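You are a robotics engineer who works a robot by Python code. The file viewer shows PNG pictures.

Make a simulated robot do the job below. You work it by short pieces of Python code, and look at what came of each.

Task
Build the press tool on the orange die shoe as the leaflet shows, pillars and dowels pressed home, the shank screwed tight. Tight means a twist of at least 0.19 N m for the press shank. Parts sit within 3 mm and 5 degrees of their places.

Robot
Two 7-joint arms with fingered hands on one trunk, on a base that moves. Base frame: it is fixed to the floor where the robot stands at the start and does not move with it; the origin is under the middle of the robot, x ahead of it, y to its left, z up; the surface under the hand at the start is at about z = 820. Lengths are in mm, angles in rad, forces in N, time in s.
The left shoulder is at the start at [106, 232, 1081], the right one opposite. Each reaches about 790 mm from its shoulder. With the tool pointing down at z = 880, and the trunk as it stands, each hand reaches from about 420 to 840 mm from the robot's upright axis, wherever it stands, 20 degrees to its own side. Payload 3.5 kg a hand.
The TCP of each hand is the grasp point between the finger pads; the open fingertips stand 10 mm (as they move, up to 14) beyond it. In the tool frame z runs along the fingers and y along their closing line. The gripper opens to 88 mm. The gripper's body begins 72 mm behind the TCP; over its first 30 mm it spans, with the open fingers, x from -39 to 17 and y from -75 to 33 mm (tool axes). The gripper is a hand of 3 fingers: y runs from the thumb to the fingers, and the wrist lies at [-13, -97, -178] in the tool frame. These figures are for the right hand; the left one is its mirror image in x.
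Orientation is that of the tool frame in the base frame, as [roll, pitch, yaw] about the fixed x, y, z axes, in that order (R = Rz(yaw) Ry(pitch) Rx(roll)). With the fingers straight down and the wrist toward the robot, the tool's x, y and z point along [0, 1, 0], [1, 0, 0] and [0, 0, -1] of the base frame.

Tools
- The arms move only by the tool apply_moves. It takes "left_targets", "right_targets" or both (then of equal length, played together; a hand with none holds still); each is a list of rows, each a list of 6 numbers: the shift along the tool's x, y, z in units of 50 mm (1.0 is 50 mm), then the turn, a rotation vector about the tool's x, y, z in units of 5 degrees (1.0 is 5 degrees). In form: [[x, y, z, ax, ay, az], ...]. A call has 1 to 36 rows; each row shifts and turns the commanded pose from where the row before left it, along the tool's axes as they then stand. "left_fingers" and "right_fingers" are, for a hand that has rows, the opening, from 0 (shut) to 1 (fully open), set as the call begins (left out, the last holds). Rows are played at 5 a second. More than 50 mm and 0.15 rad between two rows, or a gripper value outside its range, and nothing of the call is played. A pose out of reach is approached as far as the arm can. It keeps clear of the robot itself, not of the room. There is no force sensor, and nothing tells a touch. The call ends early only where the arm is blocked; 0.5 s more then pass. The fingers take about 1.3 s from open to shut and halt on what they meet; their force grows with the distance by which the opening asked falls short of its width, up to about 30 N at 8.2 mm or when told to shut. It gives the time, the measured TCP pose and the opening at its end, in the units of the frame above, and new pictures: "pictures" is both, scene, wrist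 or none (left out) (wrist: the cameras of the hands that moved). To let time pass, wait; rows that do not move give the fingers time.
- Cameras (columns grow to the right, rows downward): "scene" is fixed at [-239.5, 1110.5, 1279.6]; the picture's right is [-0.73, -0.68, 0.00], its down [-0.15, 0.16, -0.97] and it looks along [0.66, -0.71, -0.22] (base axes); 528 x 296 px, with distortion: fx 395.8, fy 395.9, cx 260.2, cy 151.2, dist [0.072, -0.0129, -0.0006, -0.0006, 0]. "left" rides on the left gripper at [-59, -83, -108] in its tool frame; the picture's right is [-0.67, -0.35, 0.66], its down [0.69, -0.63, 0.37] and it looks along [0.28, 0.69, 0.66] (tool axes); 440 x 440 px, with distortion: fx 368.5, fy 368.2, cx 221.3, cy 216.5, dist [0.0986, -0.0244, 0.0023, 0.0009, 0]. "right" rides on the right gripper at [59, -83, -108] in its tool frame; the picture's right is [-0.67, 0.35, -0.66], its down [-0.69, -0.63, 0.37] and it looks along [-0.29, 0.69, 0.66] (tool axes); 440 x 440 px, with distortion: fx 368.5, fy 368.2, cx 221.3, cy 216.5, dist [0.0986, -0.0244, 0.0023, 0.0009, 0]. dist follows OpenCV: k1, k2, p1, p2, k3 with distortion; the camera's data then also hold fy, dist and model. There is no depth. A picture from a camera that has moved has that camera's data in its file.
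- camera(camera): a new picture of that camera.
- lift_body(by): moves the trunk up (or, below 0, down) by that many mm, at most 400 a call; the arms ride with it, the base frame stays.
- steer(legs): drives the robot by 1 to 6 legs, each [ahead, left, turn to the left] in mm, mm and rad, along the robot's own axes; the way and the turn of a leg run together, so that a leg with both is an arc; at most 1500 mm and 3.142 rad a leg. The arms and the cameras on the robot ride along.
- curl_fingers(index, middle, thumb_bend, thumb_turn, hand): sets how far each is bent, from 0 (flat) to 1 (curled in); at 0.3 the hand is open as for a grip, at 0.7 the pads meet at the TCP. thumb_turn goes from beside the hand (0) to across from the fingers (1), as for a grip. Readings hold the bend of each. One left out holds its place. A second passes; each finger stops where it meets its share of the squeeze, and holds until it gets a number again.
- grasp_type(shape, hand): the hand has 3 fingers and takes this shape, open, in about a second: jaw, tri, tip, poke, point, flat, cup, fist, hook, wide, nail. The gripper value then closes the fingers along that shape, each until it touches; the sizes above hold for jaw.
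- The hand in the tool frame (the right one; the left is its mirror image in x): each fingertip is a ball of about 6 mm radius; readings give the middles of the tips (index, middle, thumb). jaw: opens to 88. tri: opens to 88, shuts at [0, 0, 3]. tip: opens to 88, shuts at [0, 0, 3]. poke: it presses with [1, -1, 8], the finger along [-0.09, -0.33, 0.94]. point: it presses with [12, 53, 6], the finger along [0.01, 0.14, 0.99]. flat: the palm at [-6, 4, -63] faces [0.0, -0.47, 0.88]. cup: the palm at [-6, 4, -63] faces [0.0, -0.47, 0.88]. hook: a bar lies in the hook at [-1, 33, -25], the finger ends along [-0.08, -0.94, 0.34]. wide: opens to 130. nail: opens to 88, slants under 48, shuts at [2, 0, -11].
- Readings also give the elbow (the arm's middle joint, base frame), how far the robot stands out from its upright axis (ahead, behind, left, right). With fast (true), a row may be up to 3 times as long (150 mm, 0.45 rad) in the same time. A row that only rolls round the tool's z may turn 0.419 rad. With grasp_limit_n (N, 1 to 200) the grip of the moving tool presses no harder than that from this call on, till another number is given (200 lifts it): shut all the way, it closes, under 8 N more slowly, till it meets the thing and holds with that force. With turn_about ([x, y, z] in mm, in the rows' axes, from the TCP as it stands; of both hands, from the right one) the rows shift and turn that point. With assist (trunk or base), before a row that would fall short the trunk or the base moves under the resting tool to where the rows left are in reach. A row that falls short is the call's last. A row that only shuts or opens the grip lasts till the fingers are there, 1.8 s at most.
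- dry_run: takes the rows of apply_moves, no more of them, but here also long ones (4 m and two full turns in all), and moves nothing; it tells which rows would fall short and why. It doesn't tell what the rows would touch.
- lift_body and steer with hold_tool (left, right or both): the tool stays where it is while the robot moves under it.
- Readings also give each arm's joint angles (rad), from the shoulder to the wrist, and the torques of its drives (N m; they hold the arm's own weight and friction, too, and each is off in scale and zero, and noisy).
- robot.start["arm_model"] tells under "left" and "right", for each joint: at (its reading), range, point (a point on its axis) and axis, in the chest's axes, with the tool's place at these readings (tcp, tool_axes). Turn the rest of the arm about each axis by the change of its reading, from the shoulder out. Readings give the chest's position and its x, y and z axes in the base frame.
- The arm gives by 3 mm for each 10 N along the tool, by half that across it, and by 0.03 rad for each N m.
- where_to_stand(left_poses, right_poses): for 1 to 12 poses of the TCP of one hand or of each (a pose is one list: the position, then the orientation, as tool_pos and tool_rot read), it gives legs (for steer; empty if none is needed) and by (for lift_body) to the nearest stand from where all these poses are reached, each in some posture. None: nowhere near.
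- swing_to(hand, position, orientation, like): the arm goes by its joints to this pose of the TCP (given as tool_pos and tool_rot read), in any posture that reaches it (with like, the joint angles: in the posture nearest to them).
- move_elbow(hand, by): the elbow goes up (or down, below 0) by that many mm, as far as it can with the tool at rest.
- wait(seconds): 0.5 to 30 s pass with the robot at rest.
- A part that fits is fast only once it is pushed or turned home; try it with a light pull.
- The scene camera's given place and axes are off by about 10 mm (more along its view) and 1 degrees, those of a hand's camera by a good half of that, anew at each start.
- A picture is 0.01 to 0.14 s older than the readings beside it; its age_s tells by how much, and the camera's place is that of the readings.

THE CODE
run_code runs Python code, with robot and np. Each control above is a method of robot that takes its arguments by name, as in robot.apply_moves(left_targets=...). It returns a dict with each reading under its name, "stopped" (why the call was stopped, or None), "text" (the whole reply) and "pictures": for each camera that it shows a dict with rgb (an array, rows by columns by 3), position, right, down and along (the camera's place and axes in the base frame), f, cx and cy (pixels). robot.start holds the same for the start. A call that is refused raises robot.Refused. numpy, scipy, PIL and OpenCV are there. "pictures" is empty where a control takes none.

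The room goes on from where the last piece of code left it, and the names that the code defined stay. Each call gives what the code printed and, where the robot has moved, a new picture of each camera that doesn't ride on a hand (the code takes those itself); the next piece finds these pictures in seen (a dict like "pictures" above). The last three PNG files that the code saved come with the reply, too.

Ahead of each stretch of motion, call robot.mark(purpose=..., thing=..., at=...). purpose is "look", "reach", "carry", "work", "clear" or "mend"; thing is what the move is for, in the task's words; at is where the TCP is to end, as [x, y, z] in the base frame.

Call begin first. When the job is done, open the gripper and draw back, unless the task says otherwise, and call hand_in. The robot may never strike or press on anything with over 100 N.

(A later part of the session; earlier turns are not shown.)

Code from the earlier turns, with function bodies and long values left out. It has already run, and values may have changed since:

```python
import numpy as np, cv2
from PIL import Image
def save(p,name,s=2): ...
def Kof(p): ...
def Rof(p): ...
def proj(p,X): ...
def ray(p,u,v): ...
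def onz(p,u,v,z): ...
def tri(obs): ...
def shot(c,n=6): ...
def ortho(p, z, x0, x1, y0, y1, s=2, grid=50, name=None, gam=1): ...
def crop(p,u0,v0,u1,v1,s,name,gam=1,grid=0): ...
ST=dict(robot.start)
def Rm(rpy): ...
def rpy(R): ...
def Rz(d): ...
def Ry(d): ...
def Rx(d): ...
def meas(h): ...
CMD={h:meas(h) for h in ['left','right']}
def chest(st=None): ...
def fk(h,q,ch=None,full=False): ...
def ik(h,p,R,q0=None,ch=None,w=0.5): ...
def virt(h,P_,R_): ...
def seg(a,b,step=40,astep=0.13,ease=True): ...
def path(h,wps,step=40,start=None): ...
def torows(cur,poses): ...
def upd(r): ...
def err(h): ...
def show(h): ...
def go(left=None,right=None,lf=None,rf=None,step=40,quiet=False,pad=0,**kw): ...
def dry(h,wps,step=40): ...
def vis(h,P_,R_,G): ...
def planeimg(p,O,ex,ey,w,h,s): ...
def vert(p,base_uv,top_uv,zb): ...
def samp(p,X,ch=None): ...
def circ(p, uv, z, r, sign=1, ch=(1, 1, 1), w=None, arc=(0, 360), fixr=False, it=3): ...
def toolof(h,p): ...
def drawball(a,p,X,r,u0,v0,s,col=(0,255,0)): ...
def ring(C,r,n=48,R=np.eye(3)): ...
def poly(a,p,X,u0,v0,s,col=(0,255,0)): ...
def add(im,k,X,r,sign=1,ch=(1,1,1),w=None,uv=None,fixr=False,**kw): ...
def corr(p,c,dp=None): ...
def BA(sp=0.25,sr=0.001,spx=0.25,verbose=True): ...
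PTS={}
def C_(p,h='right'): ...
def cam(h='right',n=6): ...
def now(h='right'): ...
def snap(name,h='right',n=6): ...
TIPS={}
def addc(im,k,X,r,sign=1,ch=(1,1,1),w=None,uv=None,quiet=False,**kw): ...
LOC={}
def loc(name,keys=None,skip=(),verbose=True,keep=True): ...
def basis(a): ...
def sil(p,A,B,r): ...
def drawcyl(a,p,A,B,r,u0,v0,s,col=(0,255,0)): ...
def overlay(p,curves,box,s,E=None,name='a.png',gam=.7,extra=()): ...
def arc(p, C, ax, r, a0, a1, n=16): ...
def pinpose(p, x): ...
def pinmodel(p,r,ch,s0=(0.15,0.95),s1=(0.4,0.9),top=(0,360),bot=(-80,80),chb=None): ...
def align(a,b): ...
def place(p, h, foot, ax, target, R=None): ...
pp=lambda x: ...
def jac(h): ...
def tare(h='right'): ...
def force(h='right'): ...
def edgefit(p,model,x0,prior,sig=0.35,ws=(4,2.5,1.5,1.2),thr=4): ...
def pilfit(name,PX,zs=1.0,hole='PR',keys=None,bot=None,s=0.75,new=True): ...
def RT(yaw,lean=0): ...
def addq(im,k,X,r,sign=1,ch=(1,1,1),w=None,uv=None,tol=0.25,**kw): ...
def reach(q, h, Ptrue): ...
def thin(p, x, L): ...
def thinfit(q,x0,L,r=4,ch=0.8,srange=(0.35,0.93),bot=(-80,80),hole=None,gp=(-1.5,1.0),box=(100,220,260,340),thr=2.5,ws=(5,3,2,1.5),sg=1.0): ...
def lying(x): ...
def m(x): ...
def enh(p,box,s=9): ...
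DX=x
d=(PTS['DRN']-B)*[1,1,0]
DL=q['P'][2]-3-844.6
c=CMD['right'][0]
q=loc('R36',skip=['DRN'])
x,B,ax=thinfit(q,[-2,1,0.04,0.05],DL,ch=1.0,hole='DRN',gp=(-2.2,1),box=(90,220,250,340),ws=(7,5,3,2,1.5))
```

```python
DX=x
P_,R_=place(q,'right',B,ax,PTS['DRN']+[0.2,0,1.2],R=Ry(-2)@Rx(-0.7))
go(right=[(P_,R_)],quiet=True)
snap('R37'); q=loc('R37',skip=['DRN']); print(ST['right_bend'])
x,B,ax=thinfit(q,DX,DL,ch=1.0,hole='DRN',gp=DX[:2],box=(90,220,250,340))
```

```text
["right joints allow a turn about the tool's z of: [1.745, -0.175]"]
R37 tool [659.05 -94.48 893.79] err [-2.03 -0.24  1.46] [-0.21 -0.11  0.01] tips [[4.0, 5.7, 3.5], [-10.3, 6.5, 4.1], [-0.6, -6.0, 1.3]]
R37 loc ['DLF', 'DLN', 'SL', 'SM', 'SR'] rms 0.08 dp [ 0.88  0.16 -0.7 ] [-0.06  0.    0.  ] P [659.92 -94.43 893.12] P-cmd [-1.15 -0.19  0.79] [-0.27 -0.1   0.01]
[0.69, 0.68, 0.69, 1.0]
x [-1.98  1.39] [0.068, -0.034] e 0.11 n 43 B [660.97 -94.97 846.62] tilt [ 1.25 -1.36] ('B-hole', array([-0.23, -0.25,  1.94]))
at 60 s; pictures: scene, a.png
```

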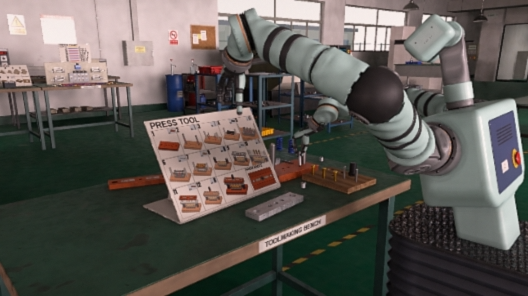

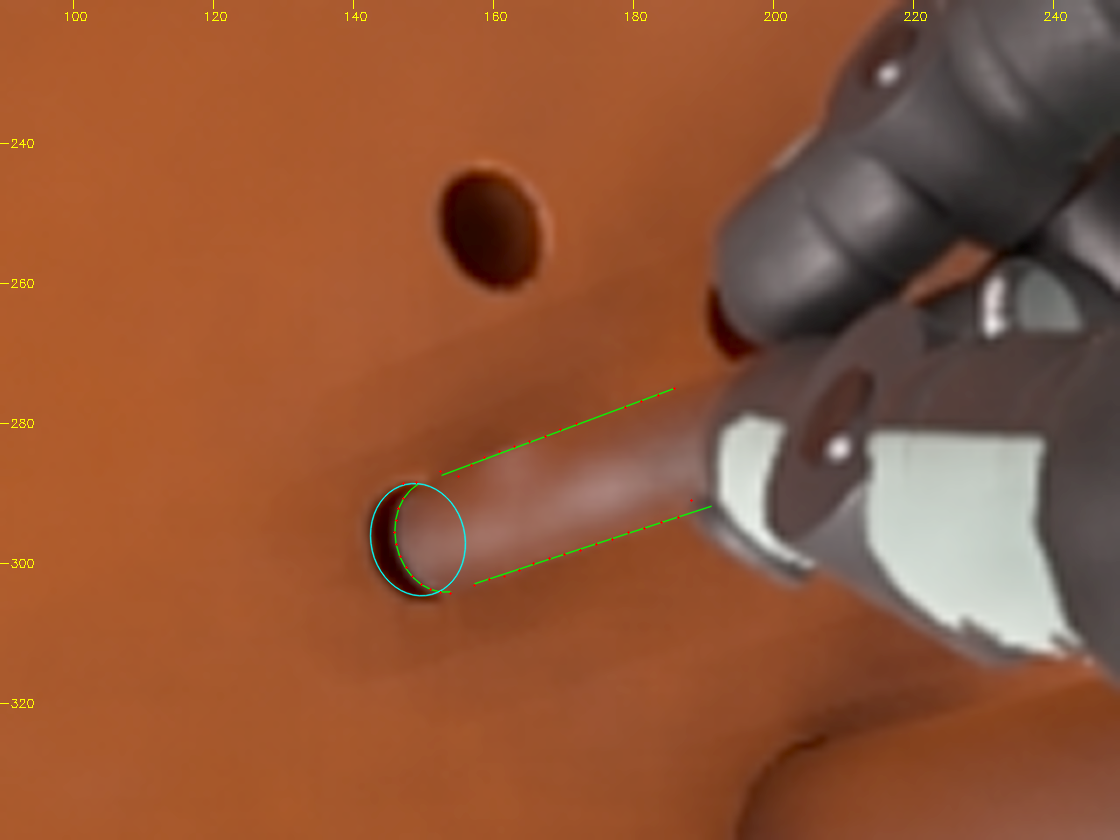

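```python
DX=x; c=CMD['right'][0]; tare()
go(right=[(c+[0,0.1,-3.5],None,1.8),(c+[-0.3,0.5,-7],None,3.5)],quiet=True); force()
snap('R38'); q=loc('R38',skip=['DRN'])
x,B,ax=thinfit(q,DX,DL,ch=1.0,hole='DRN',gp=DX[:2],box=(90,220,250,340),bot=None,srange=(0.35,0.8))
```

```text
["right joints allow a turn about the tool's z of: [1.745, -0.349]"]
force on thing ~ [ 0.2  0.5 -0.7] dtau [ 0.49 -0.6  -0.47 -0.01  0.04  0.04  0.05]
R38 tool [660.79 -94.22 885.52] err [ 0.02 -0.48  0.19] [-0.22 -0.06  0.06] tips [[4.0, 5.7, 3.5], [-10.3, 6.5, 4.1], [-0.6, -6.0, 1.3]]
R38 loc ['DLF', 'DLN', 'SL', 'SM', 'SR'] rms 0.07 dp [-0.59  0.2   0.28] [ 0.04  0.03 -0.01] P [660.14 -93.95 885.71] P-cmd [-0.64 -0.21  0.38] [-0.18 -0.03  0.05]
x [-2.11  1.32] [0.068, -0.021] e 0.12 n 31 B [661.64 -94.42 839.21] tilt [ 0.6  -1.64] ('B-hole', array([ 0.44,  0.3 , -5.47]))
at 61 s; pictures: scene, a.png
```

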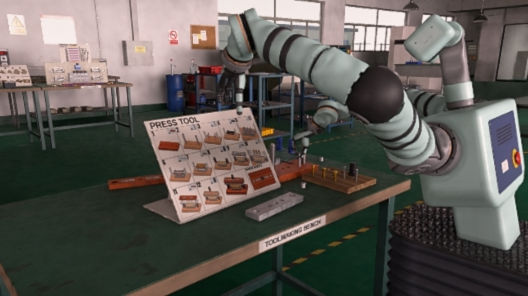

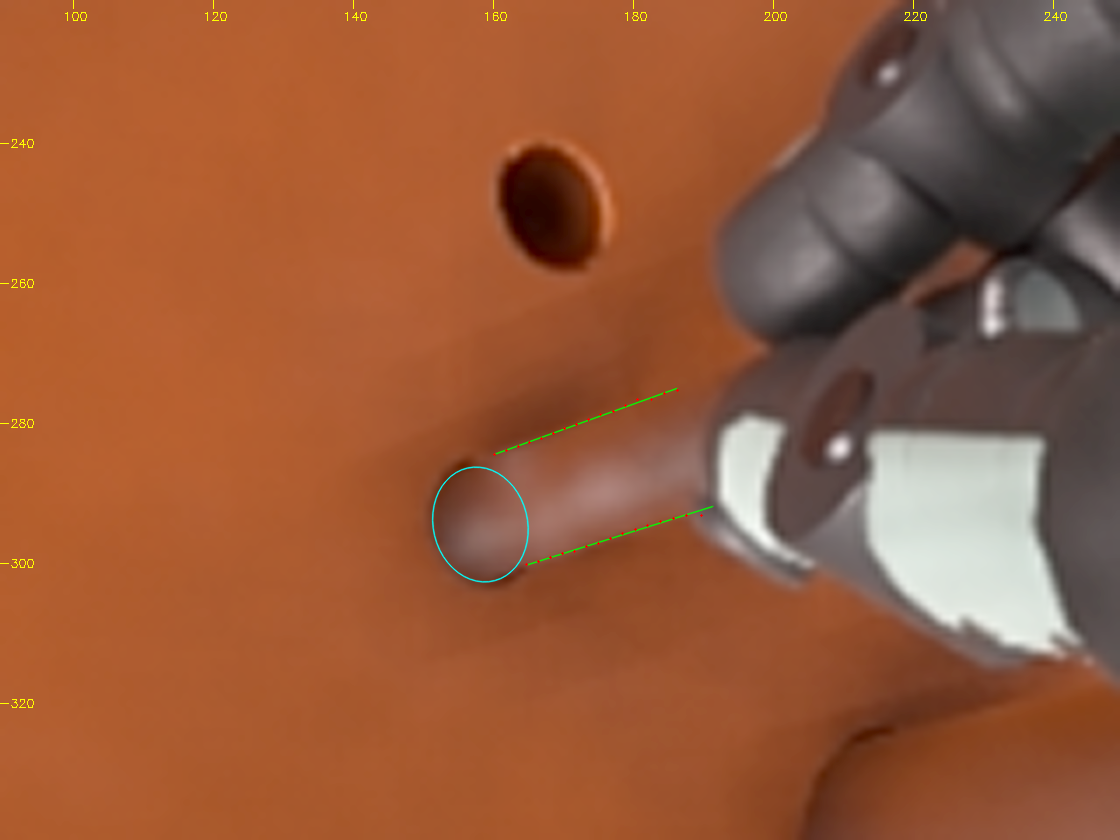

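```python
def topz(q,hole,z0,box=(170,225,290,315),r=2.9):
    C=PTS[hole]
    def m(x): 
        X=np.array([C[0]+x[1],C[1]+x[2],x[0]]); return [arc(q,X,np.array([0,0,1.]),r,ARC[0],ARC[1],16)]
    x,sd,E,e=edgefit(q,m,[z0,0,0],lambda x:x[1:]/0.25,ws=(4,3,2,1.5)); print('top z',x,round(e,2),len(E))
    overlay(q,m(x),box,8,E,extra=[ring([C[0],C[1],z0],r)]); return x[0]
ARC=(-170,-10)
print(np.degrees(q['R'][:,2]))
c=CMD['right'][0]
go(right=[(c+[0,0.8,-10],None)],step=3.5); force()
snap('R39'); q=loc('R39',skip=['DRN'])
topz(q,'DRN',q['P'][2]-3-DL+56)
```

```text
[  1.66  -1.7  -57.25]
right t 62.0 pos [659.9 -92.2 877.9] err [-0.87  0.74  2.57] deg [-0.06 -0.21  0.  ] w 0.0 q [ 1.77  0.88 -1.48  1.51 -2.3   1.11 -2.53]
["right joints allow a turn about the tool's z of: [1.745, -0.349]"]
force on thing ~ [ 1.1 -0.4 -5.4] dtau [-3.05 -0.31 -2.   -0.12  0.17  0.3  -0.06]
R39 tool [659.6  -92.11 877.08] err [-1.18  0.83  1.74] [-0.18 -0.22  0.07] tips [[4.0, 5.7, 3.5], [-10.3, 6.5, 4.1], [0.7, -5.0, 1.4]]
R39 loc ['DLF', 'DLN', 'SL', 'SM', 'SR'] rms 0.06 dp [ 0.06 -0.22  0.43] [-0.03  0.   -0.05] P [659.62 -92.48 877.52] P-cmd [-1.15  0.46  2.18] [-0.2  -0.22  0.01]
top z [884.82  -0.24  -0.81] 0.82 10
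at 62 s; pictures: scene, a.png
```

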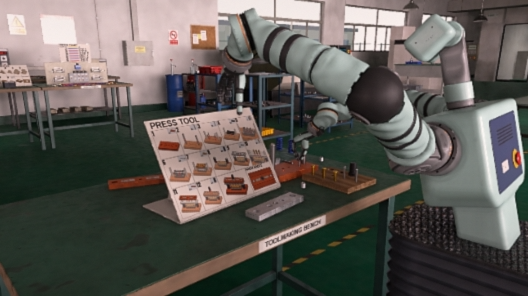

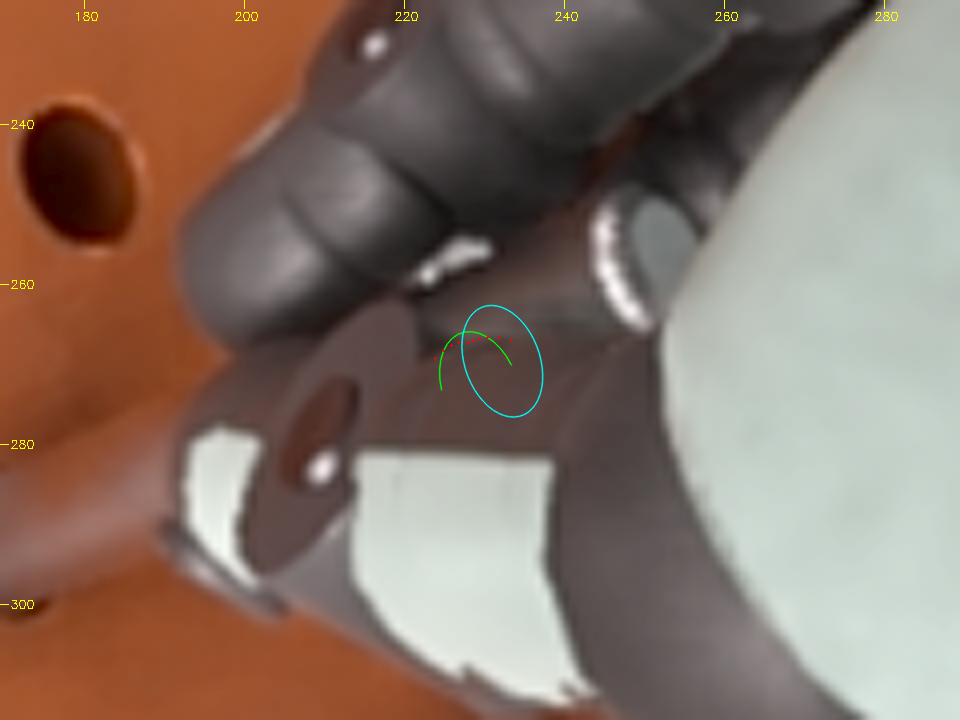

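```python
def inhole(q,hole,x0,box=(130,225,290,320),gp=(-2,1.5),sg=1.0,r=4,rt=2.9,top=(-170,170),sr=(0.05,0.45),ch=1.1):
    H=PTS[hole]
    def geo(x):
        ax=np.array([x[0],x[1],1.]); ax/=np.linalg.norm(ax); return H+ax*x[2],ax
    def m(x):
        T,ax=geo(x); cs=[H+o+np.linspace(*sr,10)[:,None]*(T-H) for o in sil(q,H,T,r-.05)]
        cs.append(arc(q,T,ax,rt,*top,20)); cs.append(arc(q,T-ax*ch,ax,r,-60,60,10)); return cs
    def pr(x):
        T,ax=geo(x)
        if gp is None: return x[:2]/0.01
        o=q['R'].T@(H-q['P']); d=q['R'].T@ax; G=o+d*(3-o[2])/d[2]; return np.r_[(G[:2]-gp)/sg,x[:2]/0.1]
    x,sd,E,e=edgefit(q,m,x0,pr,thr=3,ws=(3,2,1.5)); T,ax=geo(x); print('tilt',np.degrees(x[:2]),'top',T,'out',round(x[2],1),'depth',round(56-x[2],1),'e',round(e,2))
    overlay(q,m(x),box,7,E); return x
def seed(q,hole,uv):
    H=PTS[hole]; d=ray(q,*uv); c=q['position']; t=np.dot((H-c)[:2],d[:2])/np.dot(d[:2],d[:2]); T=c+t*d; v=T-H; return [v[0]/v[2],v[1]/v[2],np.linalg.norm(v)]
x=inhole(q,'DRN',seed(q,'DRN',(253,255.5)),top=(-170,0))
```

```text
tilt [1.46 1.68] top [662.58 -93.14 898.56] out 53.9 depth 2.1 e 0.21
at 62 s; pictures: a.png
```

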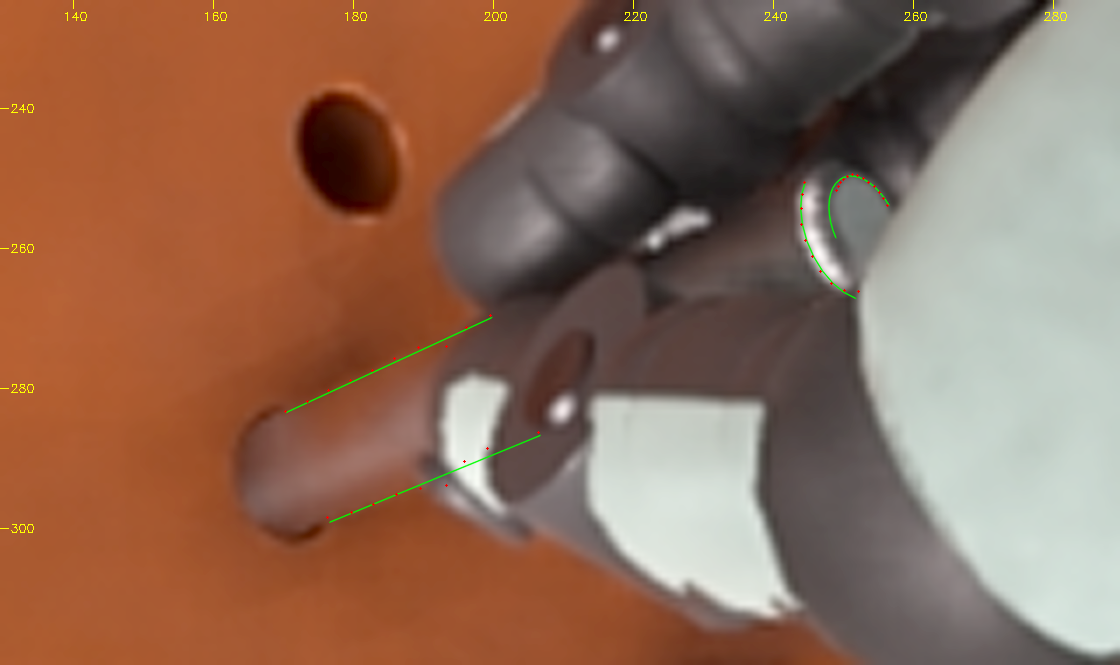

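```python
IX=x; c=CMD['right'][0]
go(right=[(c+[-0.7,-0.8,0],None),(c+[-1.0,-1.5,-0.5],None)],pad=1); force()
snap('R40'); q=loc('R40',skip=['DRN'])
overlay(q,[ring(PTS['DRN'],4),ring(PTS['DRN']+[0,0,53],2.9)],(130,225,290,320),7)
```

```text
right t 62.7 pos [659.2 -93.8 877.7] err [-0.57  0.64  2.87] deg [-0.06 -0.21  0.  ] w 0.0 q [ 1.77  0.88 -1.48  1.51 -2.3   1.1  -2.53]
["right joints allow a turn about the tool's z of: [1.92, -0.349]"]
force on thing ~ [ 0.5 -0.5 -4.8] dtau [-2.57 -0.42 -1.98 -0.04  0.2   0.36 -0.03]
R40 tool [659.56 -92.13 877.85] err [-0.21  2.31  3.01] [-0.2  -0.25  0.09] tips [[4.0, 5.7, 3.5], [-10.3, 6.5, 4.1], [0.7, -5.0, 1.4]]
R40 loc ['DLF', 'DLN', 'SL', 'SM', 'SR'] rms 0.06 dp [-0.11 -0.81 -0.37] [-0.05  0.05 -0.1 ] P [659.29 -93.22 877.4 ] P-cmd [-0.49  1.22  2.57] [-0.25 -0.2  -0.01]
at 63 s; pictures: scene, a.png
```

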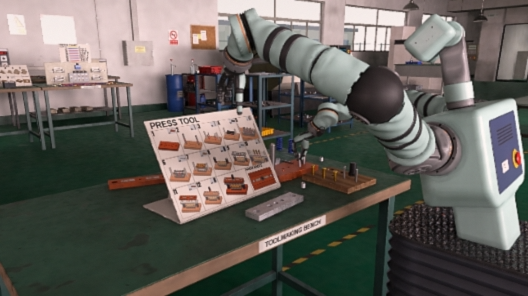

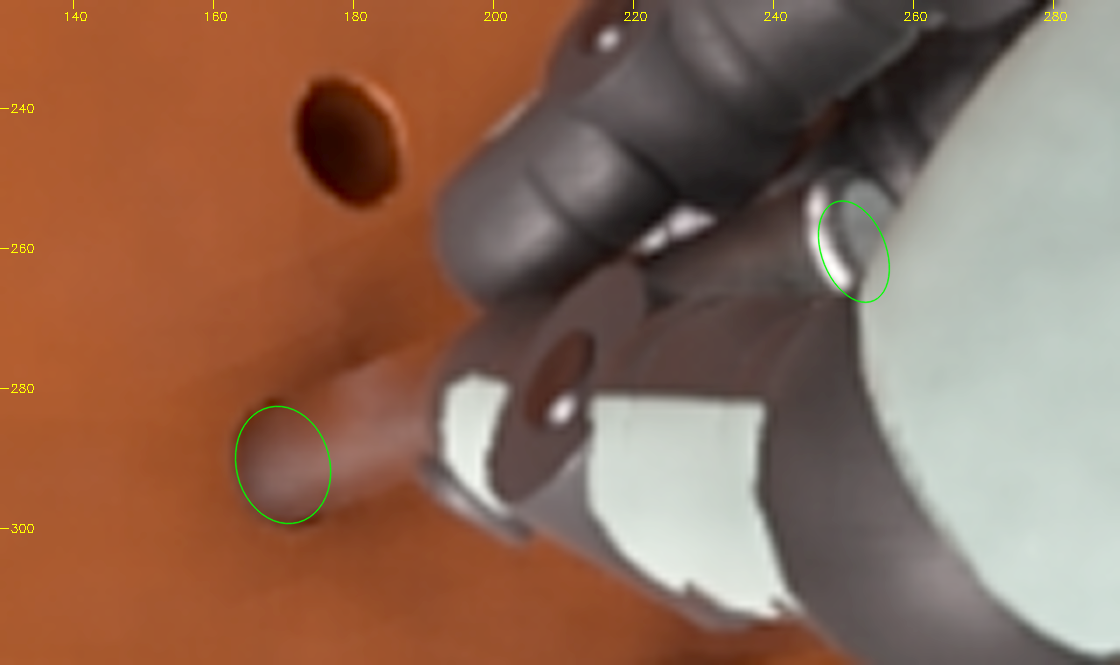

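```python
def pin2(q,x):  # x: foot (3), slopes(2)
    ax=np.array([x[3],x[4],1.]); ax/=np.linalg.norm(ax); return x[:3],x[:3]+56*ax,ax
def gripxy(q,B,ax):
    o=q['R'].T@(B-q['P']); d=q['R'].T@ax; return (o+d*(3-o[2])/d[2])[:2]
def fullfit(q,x0,prior,top=(-150,-20),bot=(-80,80),sr=(0.05,0.55),rim=None):
    def m(x):
        B,T,ax=pin2(q,x); cs=[B+o+np.linspace(*sr,14)[:,None]*(T-B) for o in sil(q,B,T,3.95)]
        if top: cs.append(arc(q,T,ax,2.9,*top,14))
        if rim: cs.append(arc(q,T-1.1*ax,ax,4,*rim,8))
        if bot: cs.append(arc(q,B+ax*1.1,ax,4,*bot,14))
        return cs
    x,sd,E,e=edgefit(q,m,x0,prior,thr=3,ws=(3,2,1.5)); B,T,ax=pin2(q,x)
    print('foot',B,'tilt',np.degrees(x[3:]),'top',T,'grip',gripxy(q,B,ax),'top tool',q['R'].T@(T-q['P']),'e',round(e,2)); return x,overlay(q,m(x),(135,245,265,320),8,E,name=None)
def seed2(q,B,uv,L=56):
    d=ray(q,*uv); c=q['position']; b=(c-B)@d; t=-b-np.sqrt(b*b-((c-B)@(c-B)-L*L)); v=c+t*d-B; return np.r_[B,v[0]/v[2],v[1]/v[2]]
out=[]
for nm,B,uv in [('R34',[662.9,-93.6,844.65],(230,269.5)),('R35',[662,-93,844.65],(234,270))]:
    x,a=fullfit(LOC[nm],seed2(LOC[nm],np.array(B),uv),lambda x:np.r_[(x[2]-844.65)/.1]); out.append(a)
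x,a=fullfit(LOC['R37'],seed2(LOC['R37'],np.array([661,-95,846.6]),(239,265)),lambda x:np.r_[(x[2]-846.6)/.1]); out.append(a)
Image.fromarray(np.vstack(out)).save('a.png')
```

```text
foot [662.79 -93.55 844.65] tilt [-0.56  0.45] top [662.24 -93.12 900.65] grip [-2.43  0.59] top tool [-2.51  0.35 -7.51] e 0.19
foot [662.63 -93.68 844.65] tilt [-2.16 -2.41] top [660.52 -96.04 900.56] grip [-2.26  1.26] top tool [-2.85  0.47 -9.29] e 0.2
foot [660.55 -94.91 846.61] tilt [ 6.75 -2.73] top [667.09 -97.55 902.17] grip [-4.04  4.72] top tool [-5.44  6.12 -8.72] e 0.14
at 63 s; pictures: a.png
```

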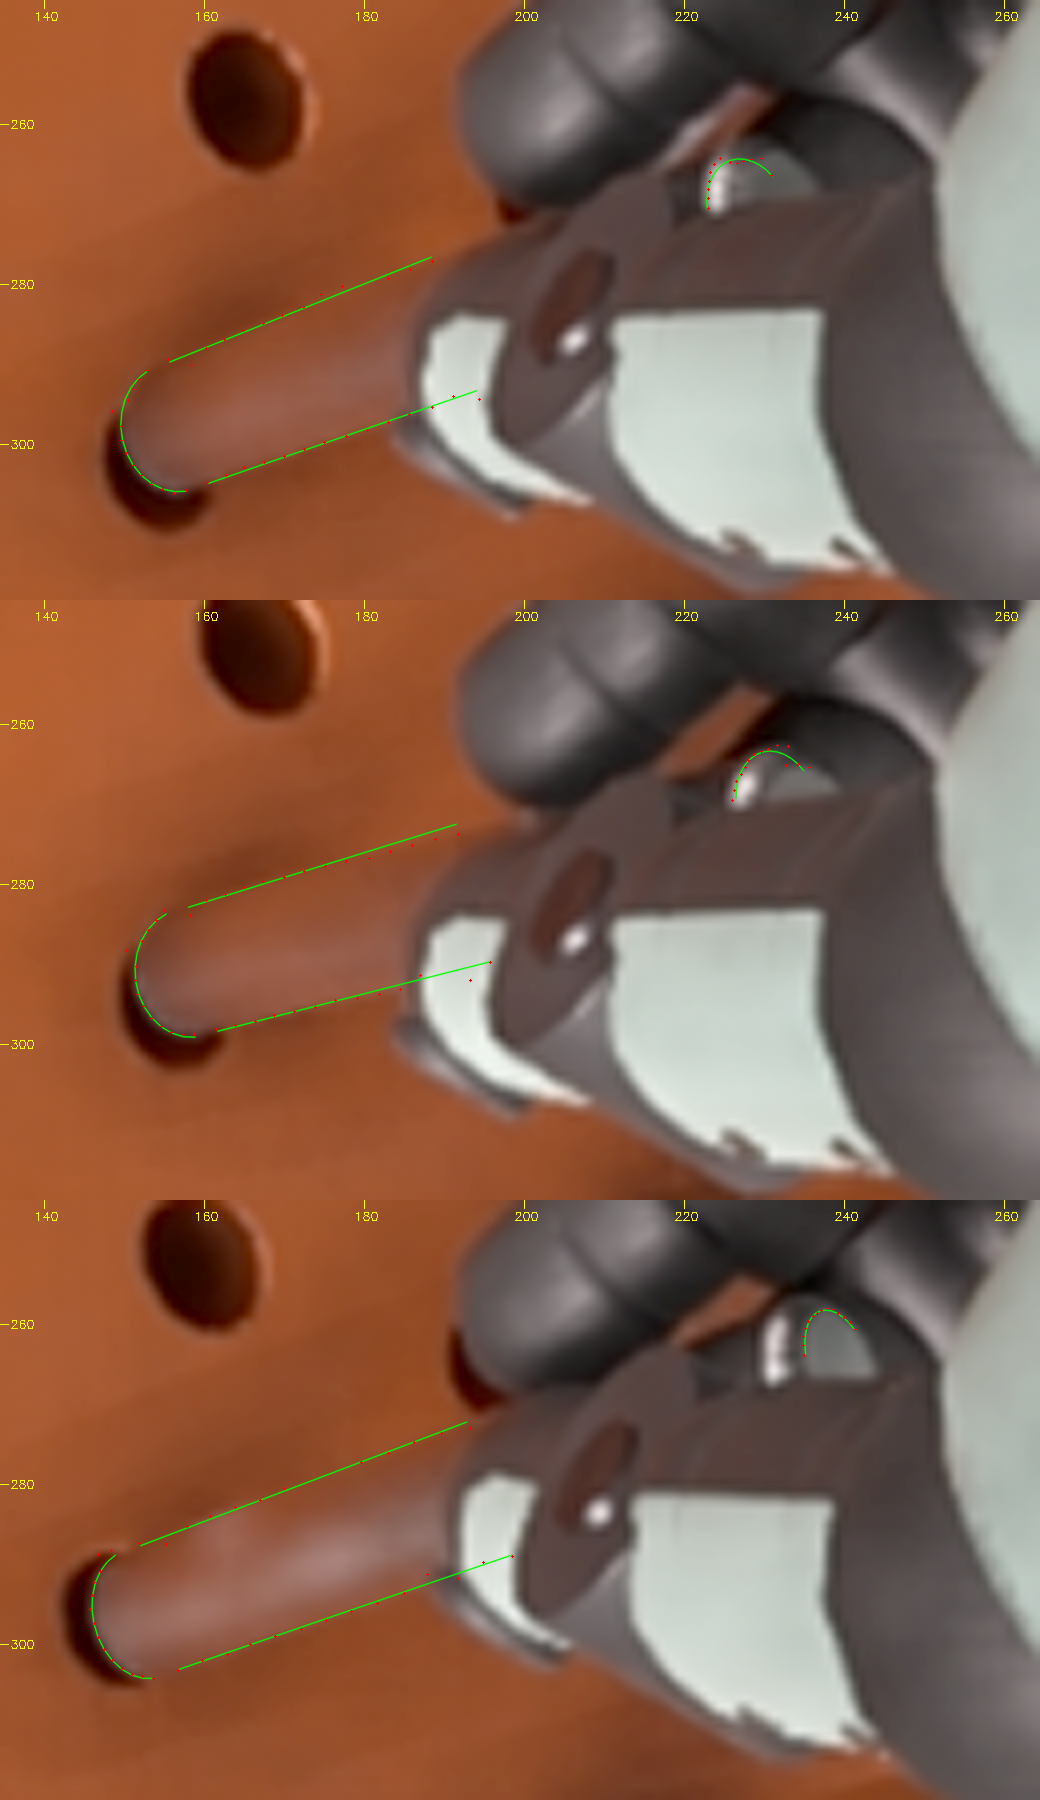

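```python
c=CMD['right'][0]
go(right=[(c+[-1.2,-0.1,0],None),(c+[-2.4,-0.2,-0.3],None)],pad=1); force()
snap('R41'); q=loc('R41',skip=['DRN'])
overlay(q,[ring(PTS['DRN'],4),ring(PTS['DRN']+[0,0,50.5],2.9)],(130,225,290,320),7)
```

```text
right t 63.5 pos [657.  -94.1 876.2] err [-0.37  0.54  1.67] deg [-0.1  -0.1   0.11] w 0.0 q [ 1.77  0.88 -1.48  1.53 -2.3   1.11 -2.52]
["right joints allow a turn about the tool's z of: [1.92, -0.349]"]
force on thing ~ [-0.3  0.1 -3.6] dtau [-1.51 -1.16 -1.43  0.    0.3   0.34 -0.09]
R41 tool [657.07 -93.87 876.08] err [-0.31  0.77  1.54] [-0.16 -0.11  0.02] tips [[4.0, 5.7, 3.5], [-10.3, 6.5, 4.1], [0.7, -5.0, 1.4]]
R41 loc ['DLF', 'DLN', 'SL', 'SM', 'SR'] rms 0.05 dp [0.08 0.14 0.1 ] [-0.03 -0.    0.02] P [657.16 -93.75 876.21] P-cmd [-0.22  0.89  1.67] [-0.19 -0.12  0.03]
at 63 s; pictures: scene, a.png
```

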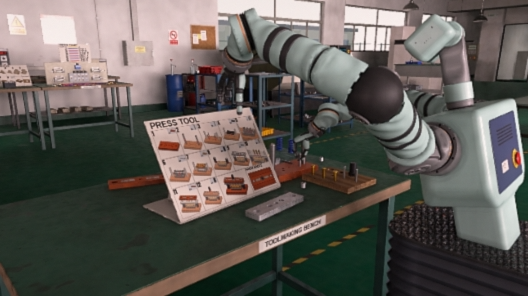

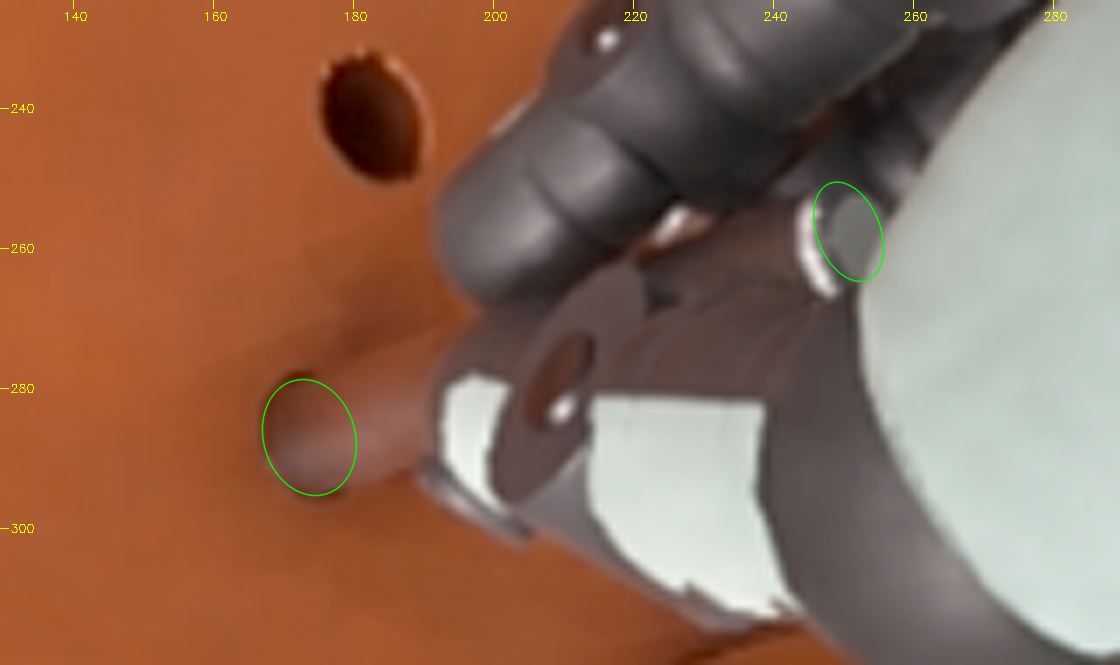

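```python
c=CMD['right'][0]
robot.mark(purpose='mend',thing='second dowel: grip anew, higher',at=[658,-94,890])
go(right=[(c+[0.8,0,1.5],None)],rf=0.1,pad=2); force()
snap('R42'); q=loc('R42',skip=['DRN'])
overlay(q,[ring(PTS['DRN'],4),ring(PTS['DRN']+[0,0,50.5],2.9)],(130,225,290,320),7)
```

```text
right t 64.5 pos [658.1 -95.1 876.2] err [-0.07 -0.46  0.17] deg [-0.11 -0.05  0.11] w 7.4 q [ 1.77  0.88 -1.48  1.52 -2.3   1.11 -2.53]
["right joints allow a turn about the tool's z of: [1.92, -0.349]"]
force on thing ~ [-0.5 -0.6  0.3] dtau [ 0.76  0.09 -0.38 -0.25  0.07  0.11 -0.01]
R42 tool [657.2  -94.27 876.82] err [-0.97  0.37  0.79] [-0.16  0.03  0.02] tips [[5.2, 10.4, 3.8], [-10.4, 11.0, 3.7], [0.2, -9.4, 1.7]]
R42 loc ['DLF', 'DLN', 'SL', 'SM', 'SR'] rms 0.06 dp [ 0.93  0.12 -0.2 ] [-0.05 -0.04 -0.02] P [658.2  -94.27 876.72] P-cmd [0.02 0.37 0.69] [-0.2  -0.01  0.  ]
at 64 s; pictures: scene, a.png
```

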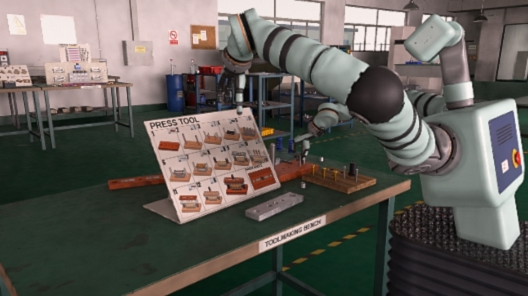

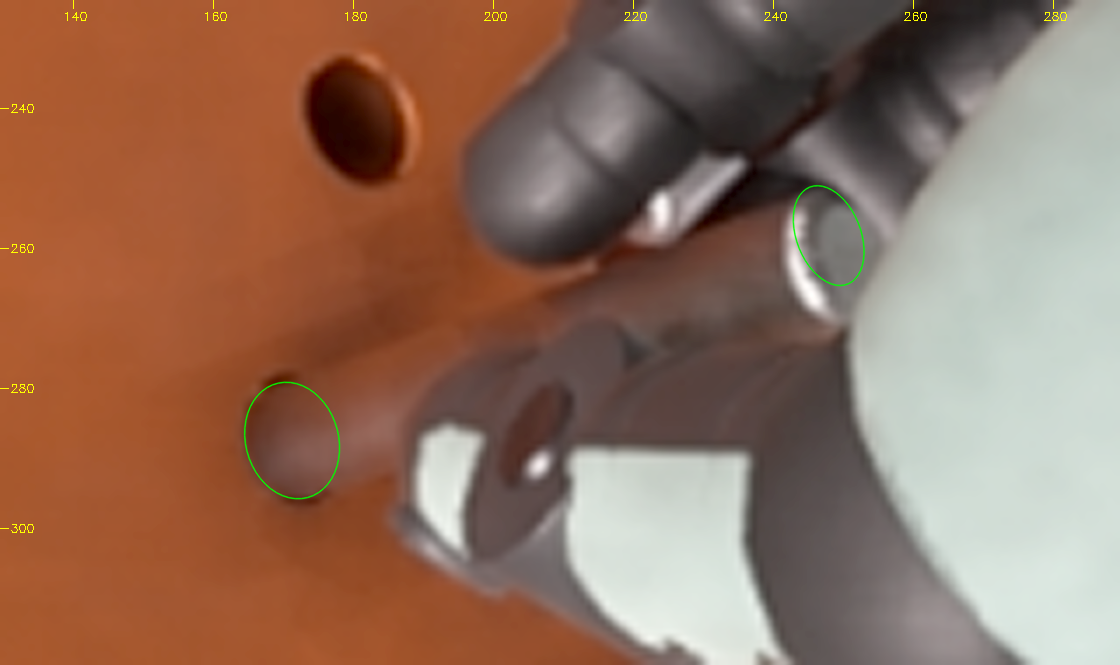

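```python
c=CMD['right'][0]
robot.mark(purpose='work',thing='second dowel: press home from the top',at=[664,-93,890])
go(right=[(c+[0.5,0,34],None)],rf=0.16,step=14,quiet=True)
snap('R43'); q=loc('R43',skip=['DRN'])
x=inhole(q,'DRN',[0,0,51.5],gp=None,box=(100,240,260,340),sr=(0.1,0.8))
```

```text
["right joints allow a turn about the tool's z of: [1.92, -0.175]"]
R43 tool [657.38 -94.7  910.94] err [-1.3  -0.06  0.9 ] [-0.24 -0.    0.04] tips [[6.5, 13.2, 4.2], [-9.4, 12.9, 4.3], [-1.2, -12.9, 2.9]]
R43 loc ['DLF', 'DLN', 'SL', 'SM', 'SR'] rms 0.07 dp [ 0.08  0.18 -0.14] [0.04 0.01 0.03] P [657.45 -94.38 910.75] P-cmd [-1.22  0.26  0.72] [-0.2   0.01  0.06]
tilt [-0.27 -1.22] top [660.96 -95.83 896.74] out 52.1 depth 3.9 e 0.39
at 66 s; pictures: scene, a.png
```

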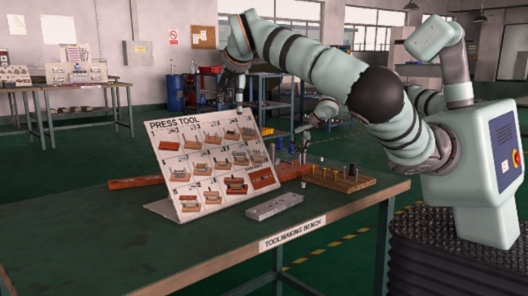

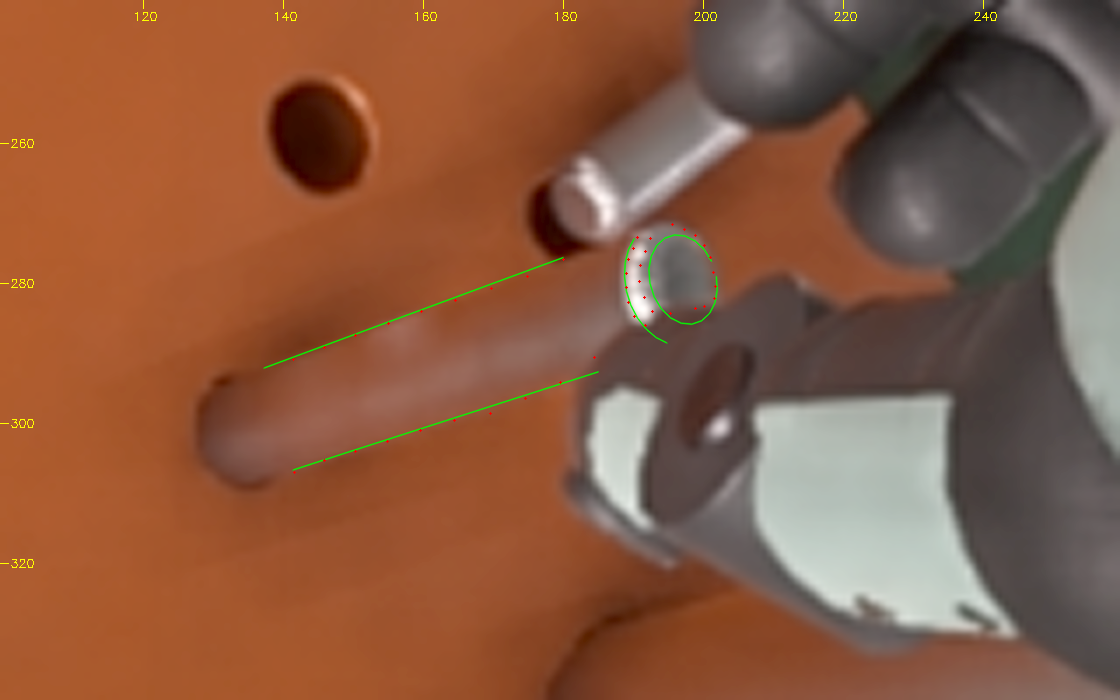

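```python
print(tri([(LOC['R42'],249,260.5),(LOC['R43'],197.5,278.5)]))
TOP=np.array([661.1,-95.5,896.7])
g=TOP-q['R']@np.array([-0.5,-2.5,12])
go(right=[(reach(q,'right',g),None)],rf=0,grasp_limit_n=25,pad=3); tare()
snap('R44'); q=loc('R44',skip=['DRN']); print(q['R'].T@(TOP-q['P']))
a=overlay(q,[ring(TOP,2.9)],(130,225,290,320),7,name=None)
for t in TIPS['R44']: drawball(a,q,q['P']+q['R']@t,5,130,225,7,(255,255,0))
Image.fromarray(a).save('a.png')
```

```text
(array([667.93, -97.7 , 889.42]), [array([-0.1, -0.3]), array([0.1, 0.2])])
right t 67.0 pos [662.9 -93.1 907.9] err [-1.32  1.08 -0.1 ] deg [-0.11 -0.05  0.11] w 0.2 q [ 1.83  0.89 -1.47  1.49 -2.23  1.15 -2.59]
["right joints allow a turn about the tool's z of: [1.745, -0.175]"]
R44 tool [663.71 -93.81 908.37] err [-0.52  0.38  0.37] [-0.31  0.    0.09] tips [[5.0, -1.0, 2.4], [-11.0, -0.9, 2.2], [-1.8, 1.4, 0.0]]
R44 loc ['DLF', 'DLN', 'SL', 'SM', 'SR'] rms 0.07 dp [-0.07  0.71 -0.03] [ 0.07  0.03 -0.04] P [663.56 -93.04 908.25] P-cmd [-0.66  1.15  0.26] [-0.24  0.03  0.06]
[-1.2  -3.28 11.55]
at 67 s; pictures: scene, a.png
```

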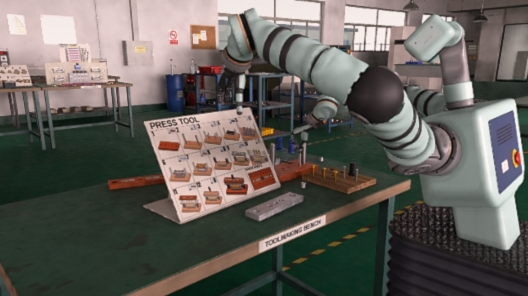

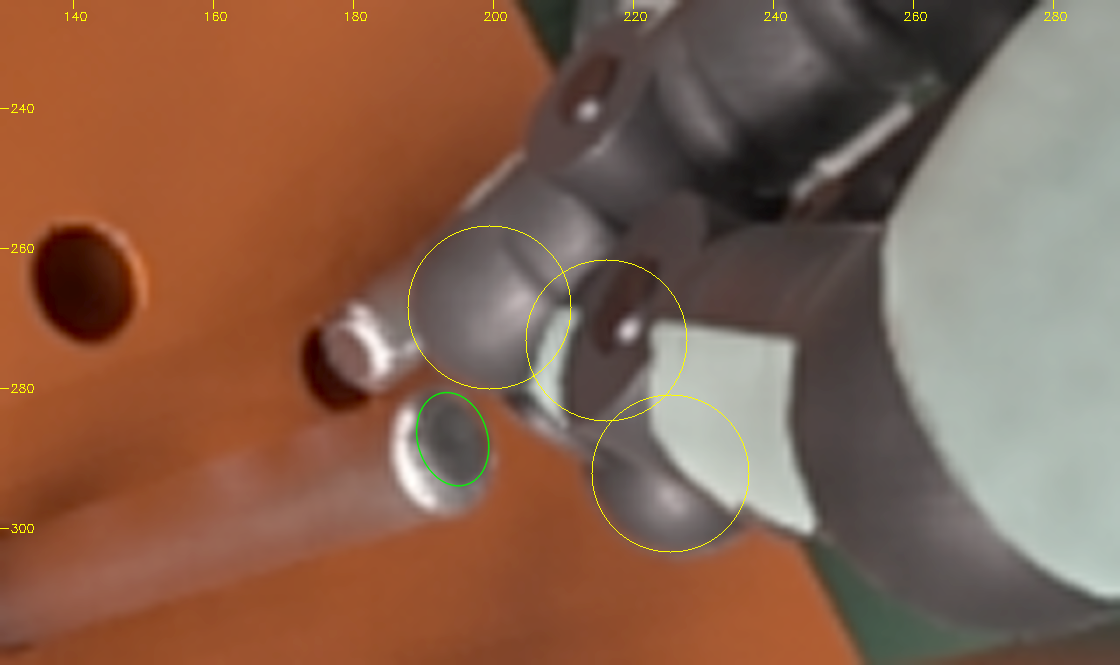

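```python
S1=shot('scene',24)
crop(S1,265,120,325,180,18,'a.png',gam=.8,grid=5)
```

```text
at 67 s; pictures: a.png
```

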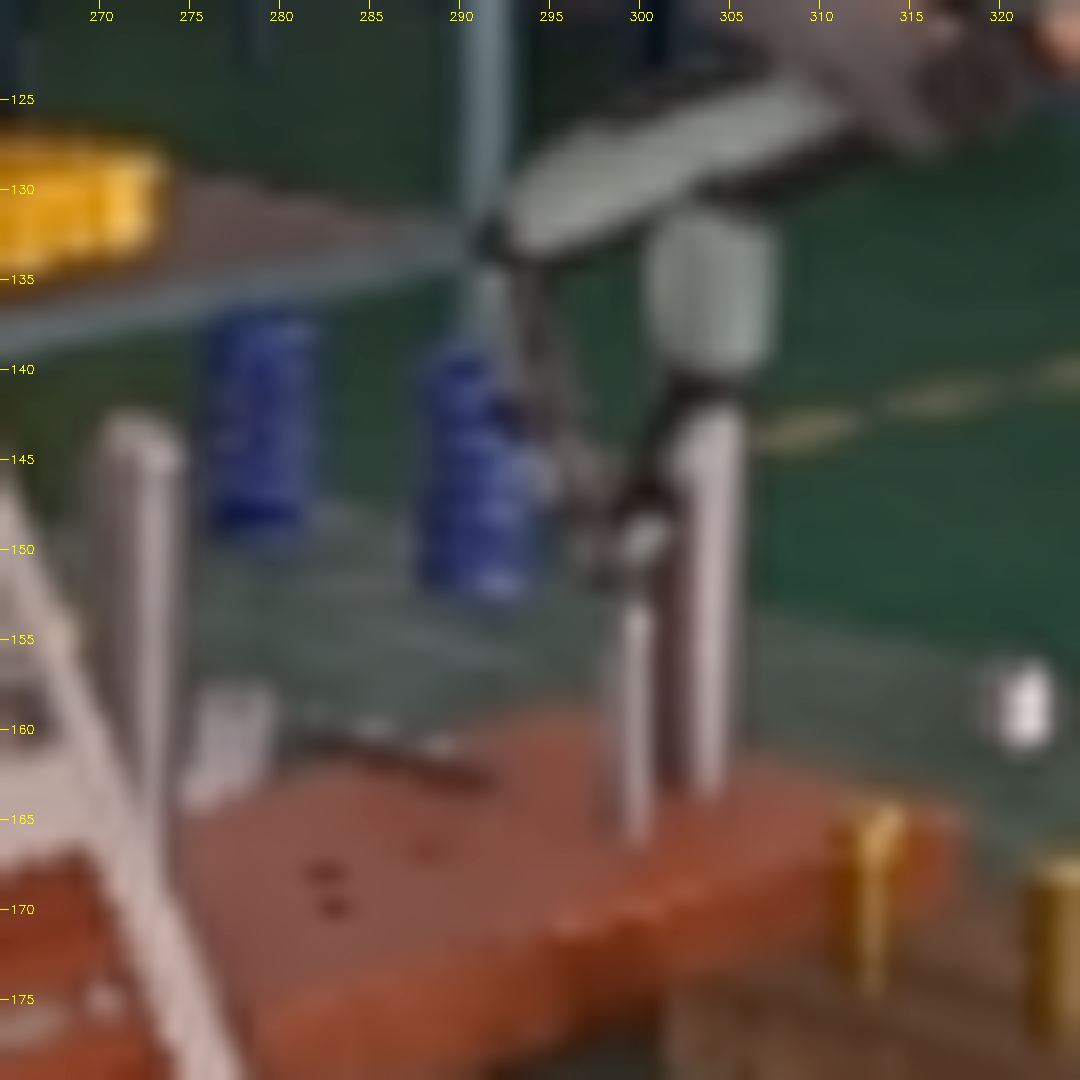

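```python
g=TOP-q['R']@np.array([1.3,0,8]); c=reach(q,'right',g)
go(right=[(c+[0,0,2],None),(c,None),(c-[0,0,7],None,2.4)],pad=1); force()
snap('R45'); q=loc('R45',skip=['DRN'])
a=overlay(q,[ring(TOP,2.9),ring(PTS['DRN'],4)],(130,225,290,320),7,name=None)
Image.fromarray(a).save('a.png')
```

```text
right t 68.7 pos [662.6 -96.  898.5] err [0.68 1.64 1.01] deg [-0.11 -0.05  0.11] w 0.2 q [ 1.8   0.9  -1.47  1.51 -2.25  1.13 -2.58]
["right joints allow a turn about the tool's z of: [1.745, -0.175]"]
force on thing ~ [-1.1 -0.4 -1.3] dtau [-1.03 -0.11 -0.69  0.55  0.13  0.22 -0.05]
R45 tool [661.27 -96.23 899.31] err [-0.65  1.41  1.83] [-0.15  0.03  0.15] tips [[4.7, -0.8, 2.2], [-11.2, 1.0, 2.5], [-2.5, 5.5, -1.2]]
R45 loc ['DLF', 'DLN', 'SL', 'SM', 'SR'] rms 0.07 dp [ 0.72 -0.08 -0.95] [-0.01  0.01 -0.05] P [661.94 -96.42 898.35] P-cmd [0.02 1.22 0.86] [-0.16  0.05  0.09]
at 69 s; pictures: scene, a.png
```

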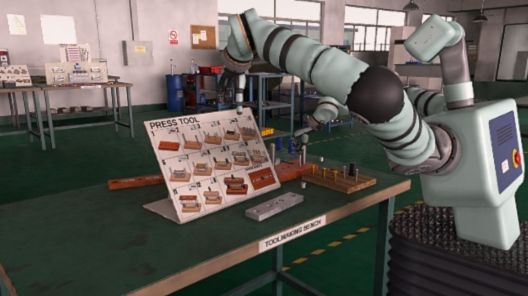

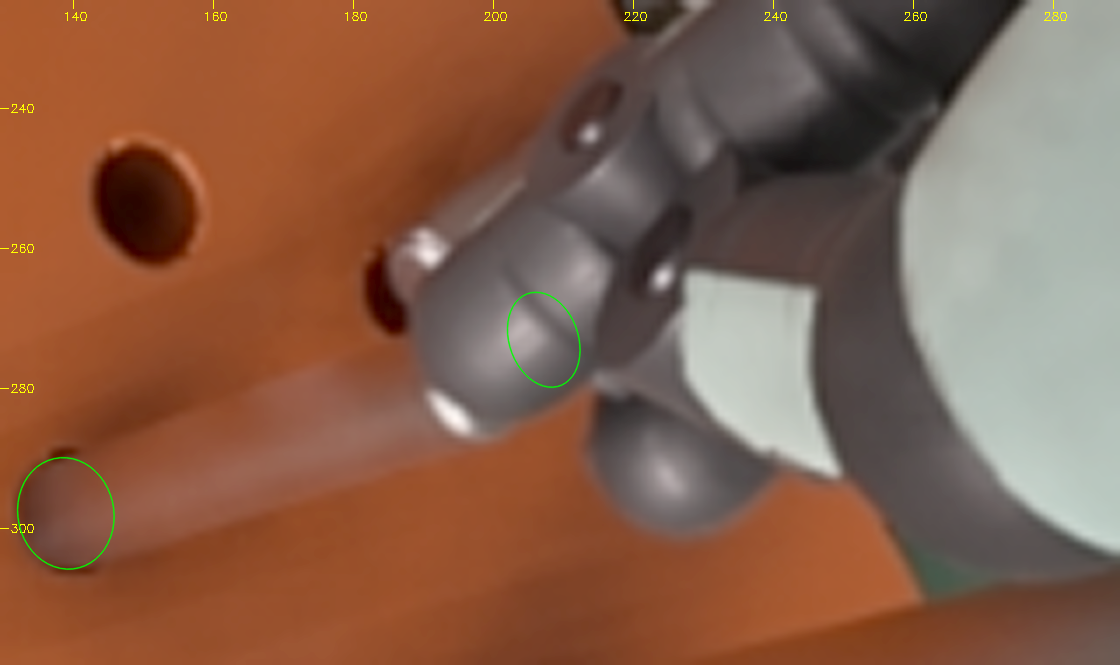

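```python
TOP=np.r_[PTS['DRN'][:2],891]
g=TOP-q['R']@np.array([3.8,-0.8,7]); c=reach(q,'right',g); print(c-CMD['right'][0])
go(right=[(c+[0,0,1.2],None),(c-[0,0,12],None,3.3)],pad=1); force()
snap('R46'); q=loc('R46',skip=['DRN'])
a=overlay(q,[ring(TOP-[0,0,10],4),ring(PTS['DRN'],4)],(130,225,290,320),7)
```

```text
[ 0.95 -1.49 -0.2 ]
right t 72.2 pos [ 661.7 -103.1  887.2] err [-1.17 -3.97  1.92] deg [ 0.01 -0.07 -0.11] w 0.2 q [ 1.78  0.9  -1.48  1.5  -2.26  1.11 -2.57]
["right joints allow a turn about the tool's z of: [1.745, -0.175]"]
force on thing ~ [ 4.1  7.6 -6.8] dtau [-2.55 -4.18 -0.3   1.42  0.44 -0.76  0.22]
R46 tool [ 661.55 -103.26  887.76] err [-1.32 -4.13  2.48] [-0.11 -0.01 -0.03] tips [[5.8, -6.7, 0.7], [-9.3, -0.2, 3.2], [-1.0, 7.8, -0.8]]
R46 loc ['DLF', 'DLN', 'SL', 'SM', 'SR'] rms 0.07 dp [ 0.24  1.27 -0.27] [0.04 0.   0.03] P [ 661.8  -101.85  887.47] P-cmd [-1.07 -2.72  2.19] [-0.07 -0.    0.01]
at 72 s; pictures: scene, a.png
```

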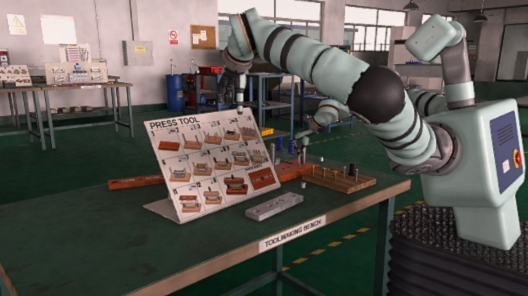

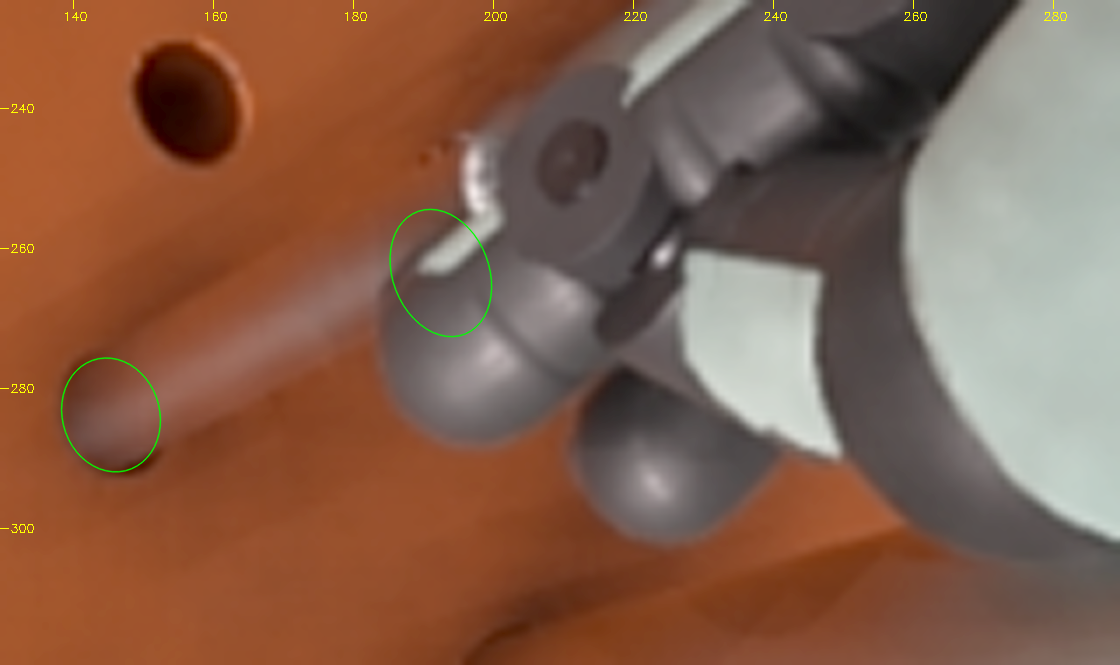

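```python
c=CMD['right'][0]
robot.mark(purpose='mend',thing='second dowel: lift off and grip it to press',at=[659,-94,905])
go(right=[(c+[-2,-4,4],None),(c+[-2,-4,19],None,15)],quiet=True); force()
go(right=[(c+[-4,4,21],None)],rf=0.25,pad=2)
snap('R47'); q=loc('R47',skip=['DRN'])
x=inhole(q,'DRN',[0,0,44],gp=None,box=(100,220,260,330),sr=(0.1,0.8))
```

```text
["right joints allow a turn about the tool's z of: [1.92, -0.175]"]
force on thing ~ [ 1.1  0.9 -1.3] dtau [-0.85 -0.95  0.17 -0.35  0.01  0.   -0.03]
right t 74.3 pos [658.2 -95.  906. ] err [-0.67  0.13 -0.28] deg [-0.14 -0.17  0.06] w 20.5 q [ 1.82  0.9  -1.47  1.52 -2.24  1.14 -2.57]
["right joints allow a turn about the tool's z of: [1.92, -0.175]"]
R47 tool [659.6  -93.18 905.81] err [ 0.73  1.94 -0.47] [-0.15 -0.08 -0.  ] tips [[6.6, 16.8, 3.9], [-9.7, 16.8, 2.9], [-0.1, -16.6, 2.4]]
R47 loc ['DLF', 'DLN', 'SL', 'SM', 'SR'] rms 0.07 dp [-0.86 -0.77 -0.  ] [-0.09  0.07 -0.02] P [658.59 -94.17 905.73] P-cmd [-0.28  0.96 -0.55] [-0.24 -0.01 -0.02]
tilt [0.04 2.26] top [661.23 -92.9  890.81] out 46.2 depth 9.8 e 0.3
at 74 s; pictures: scene, a.png
```

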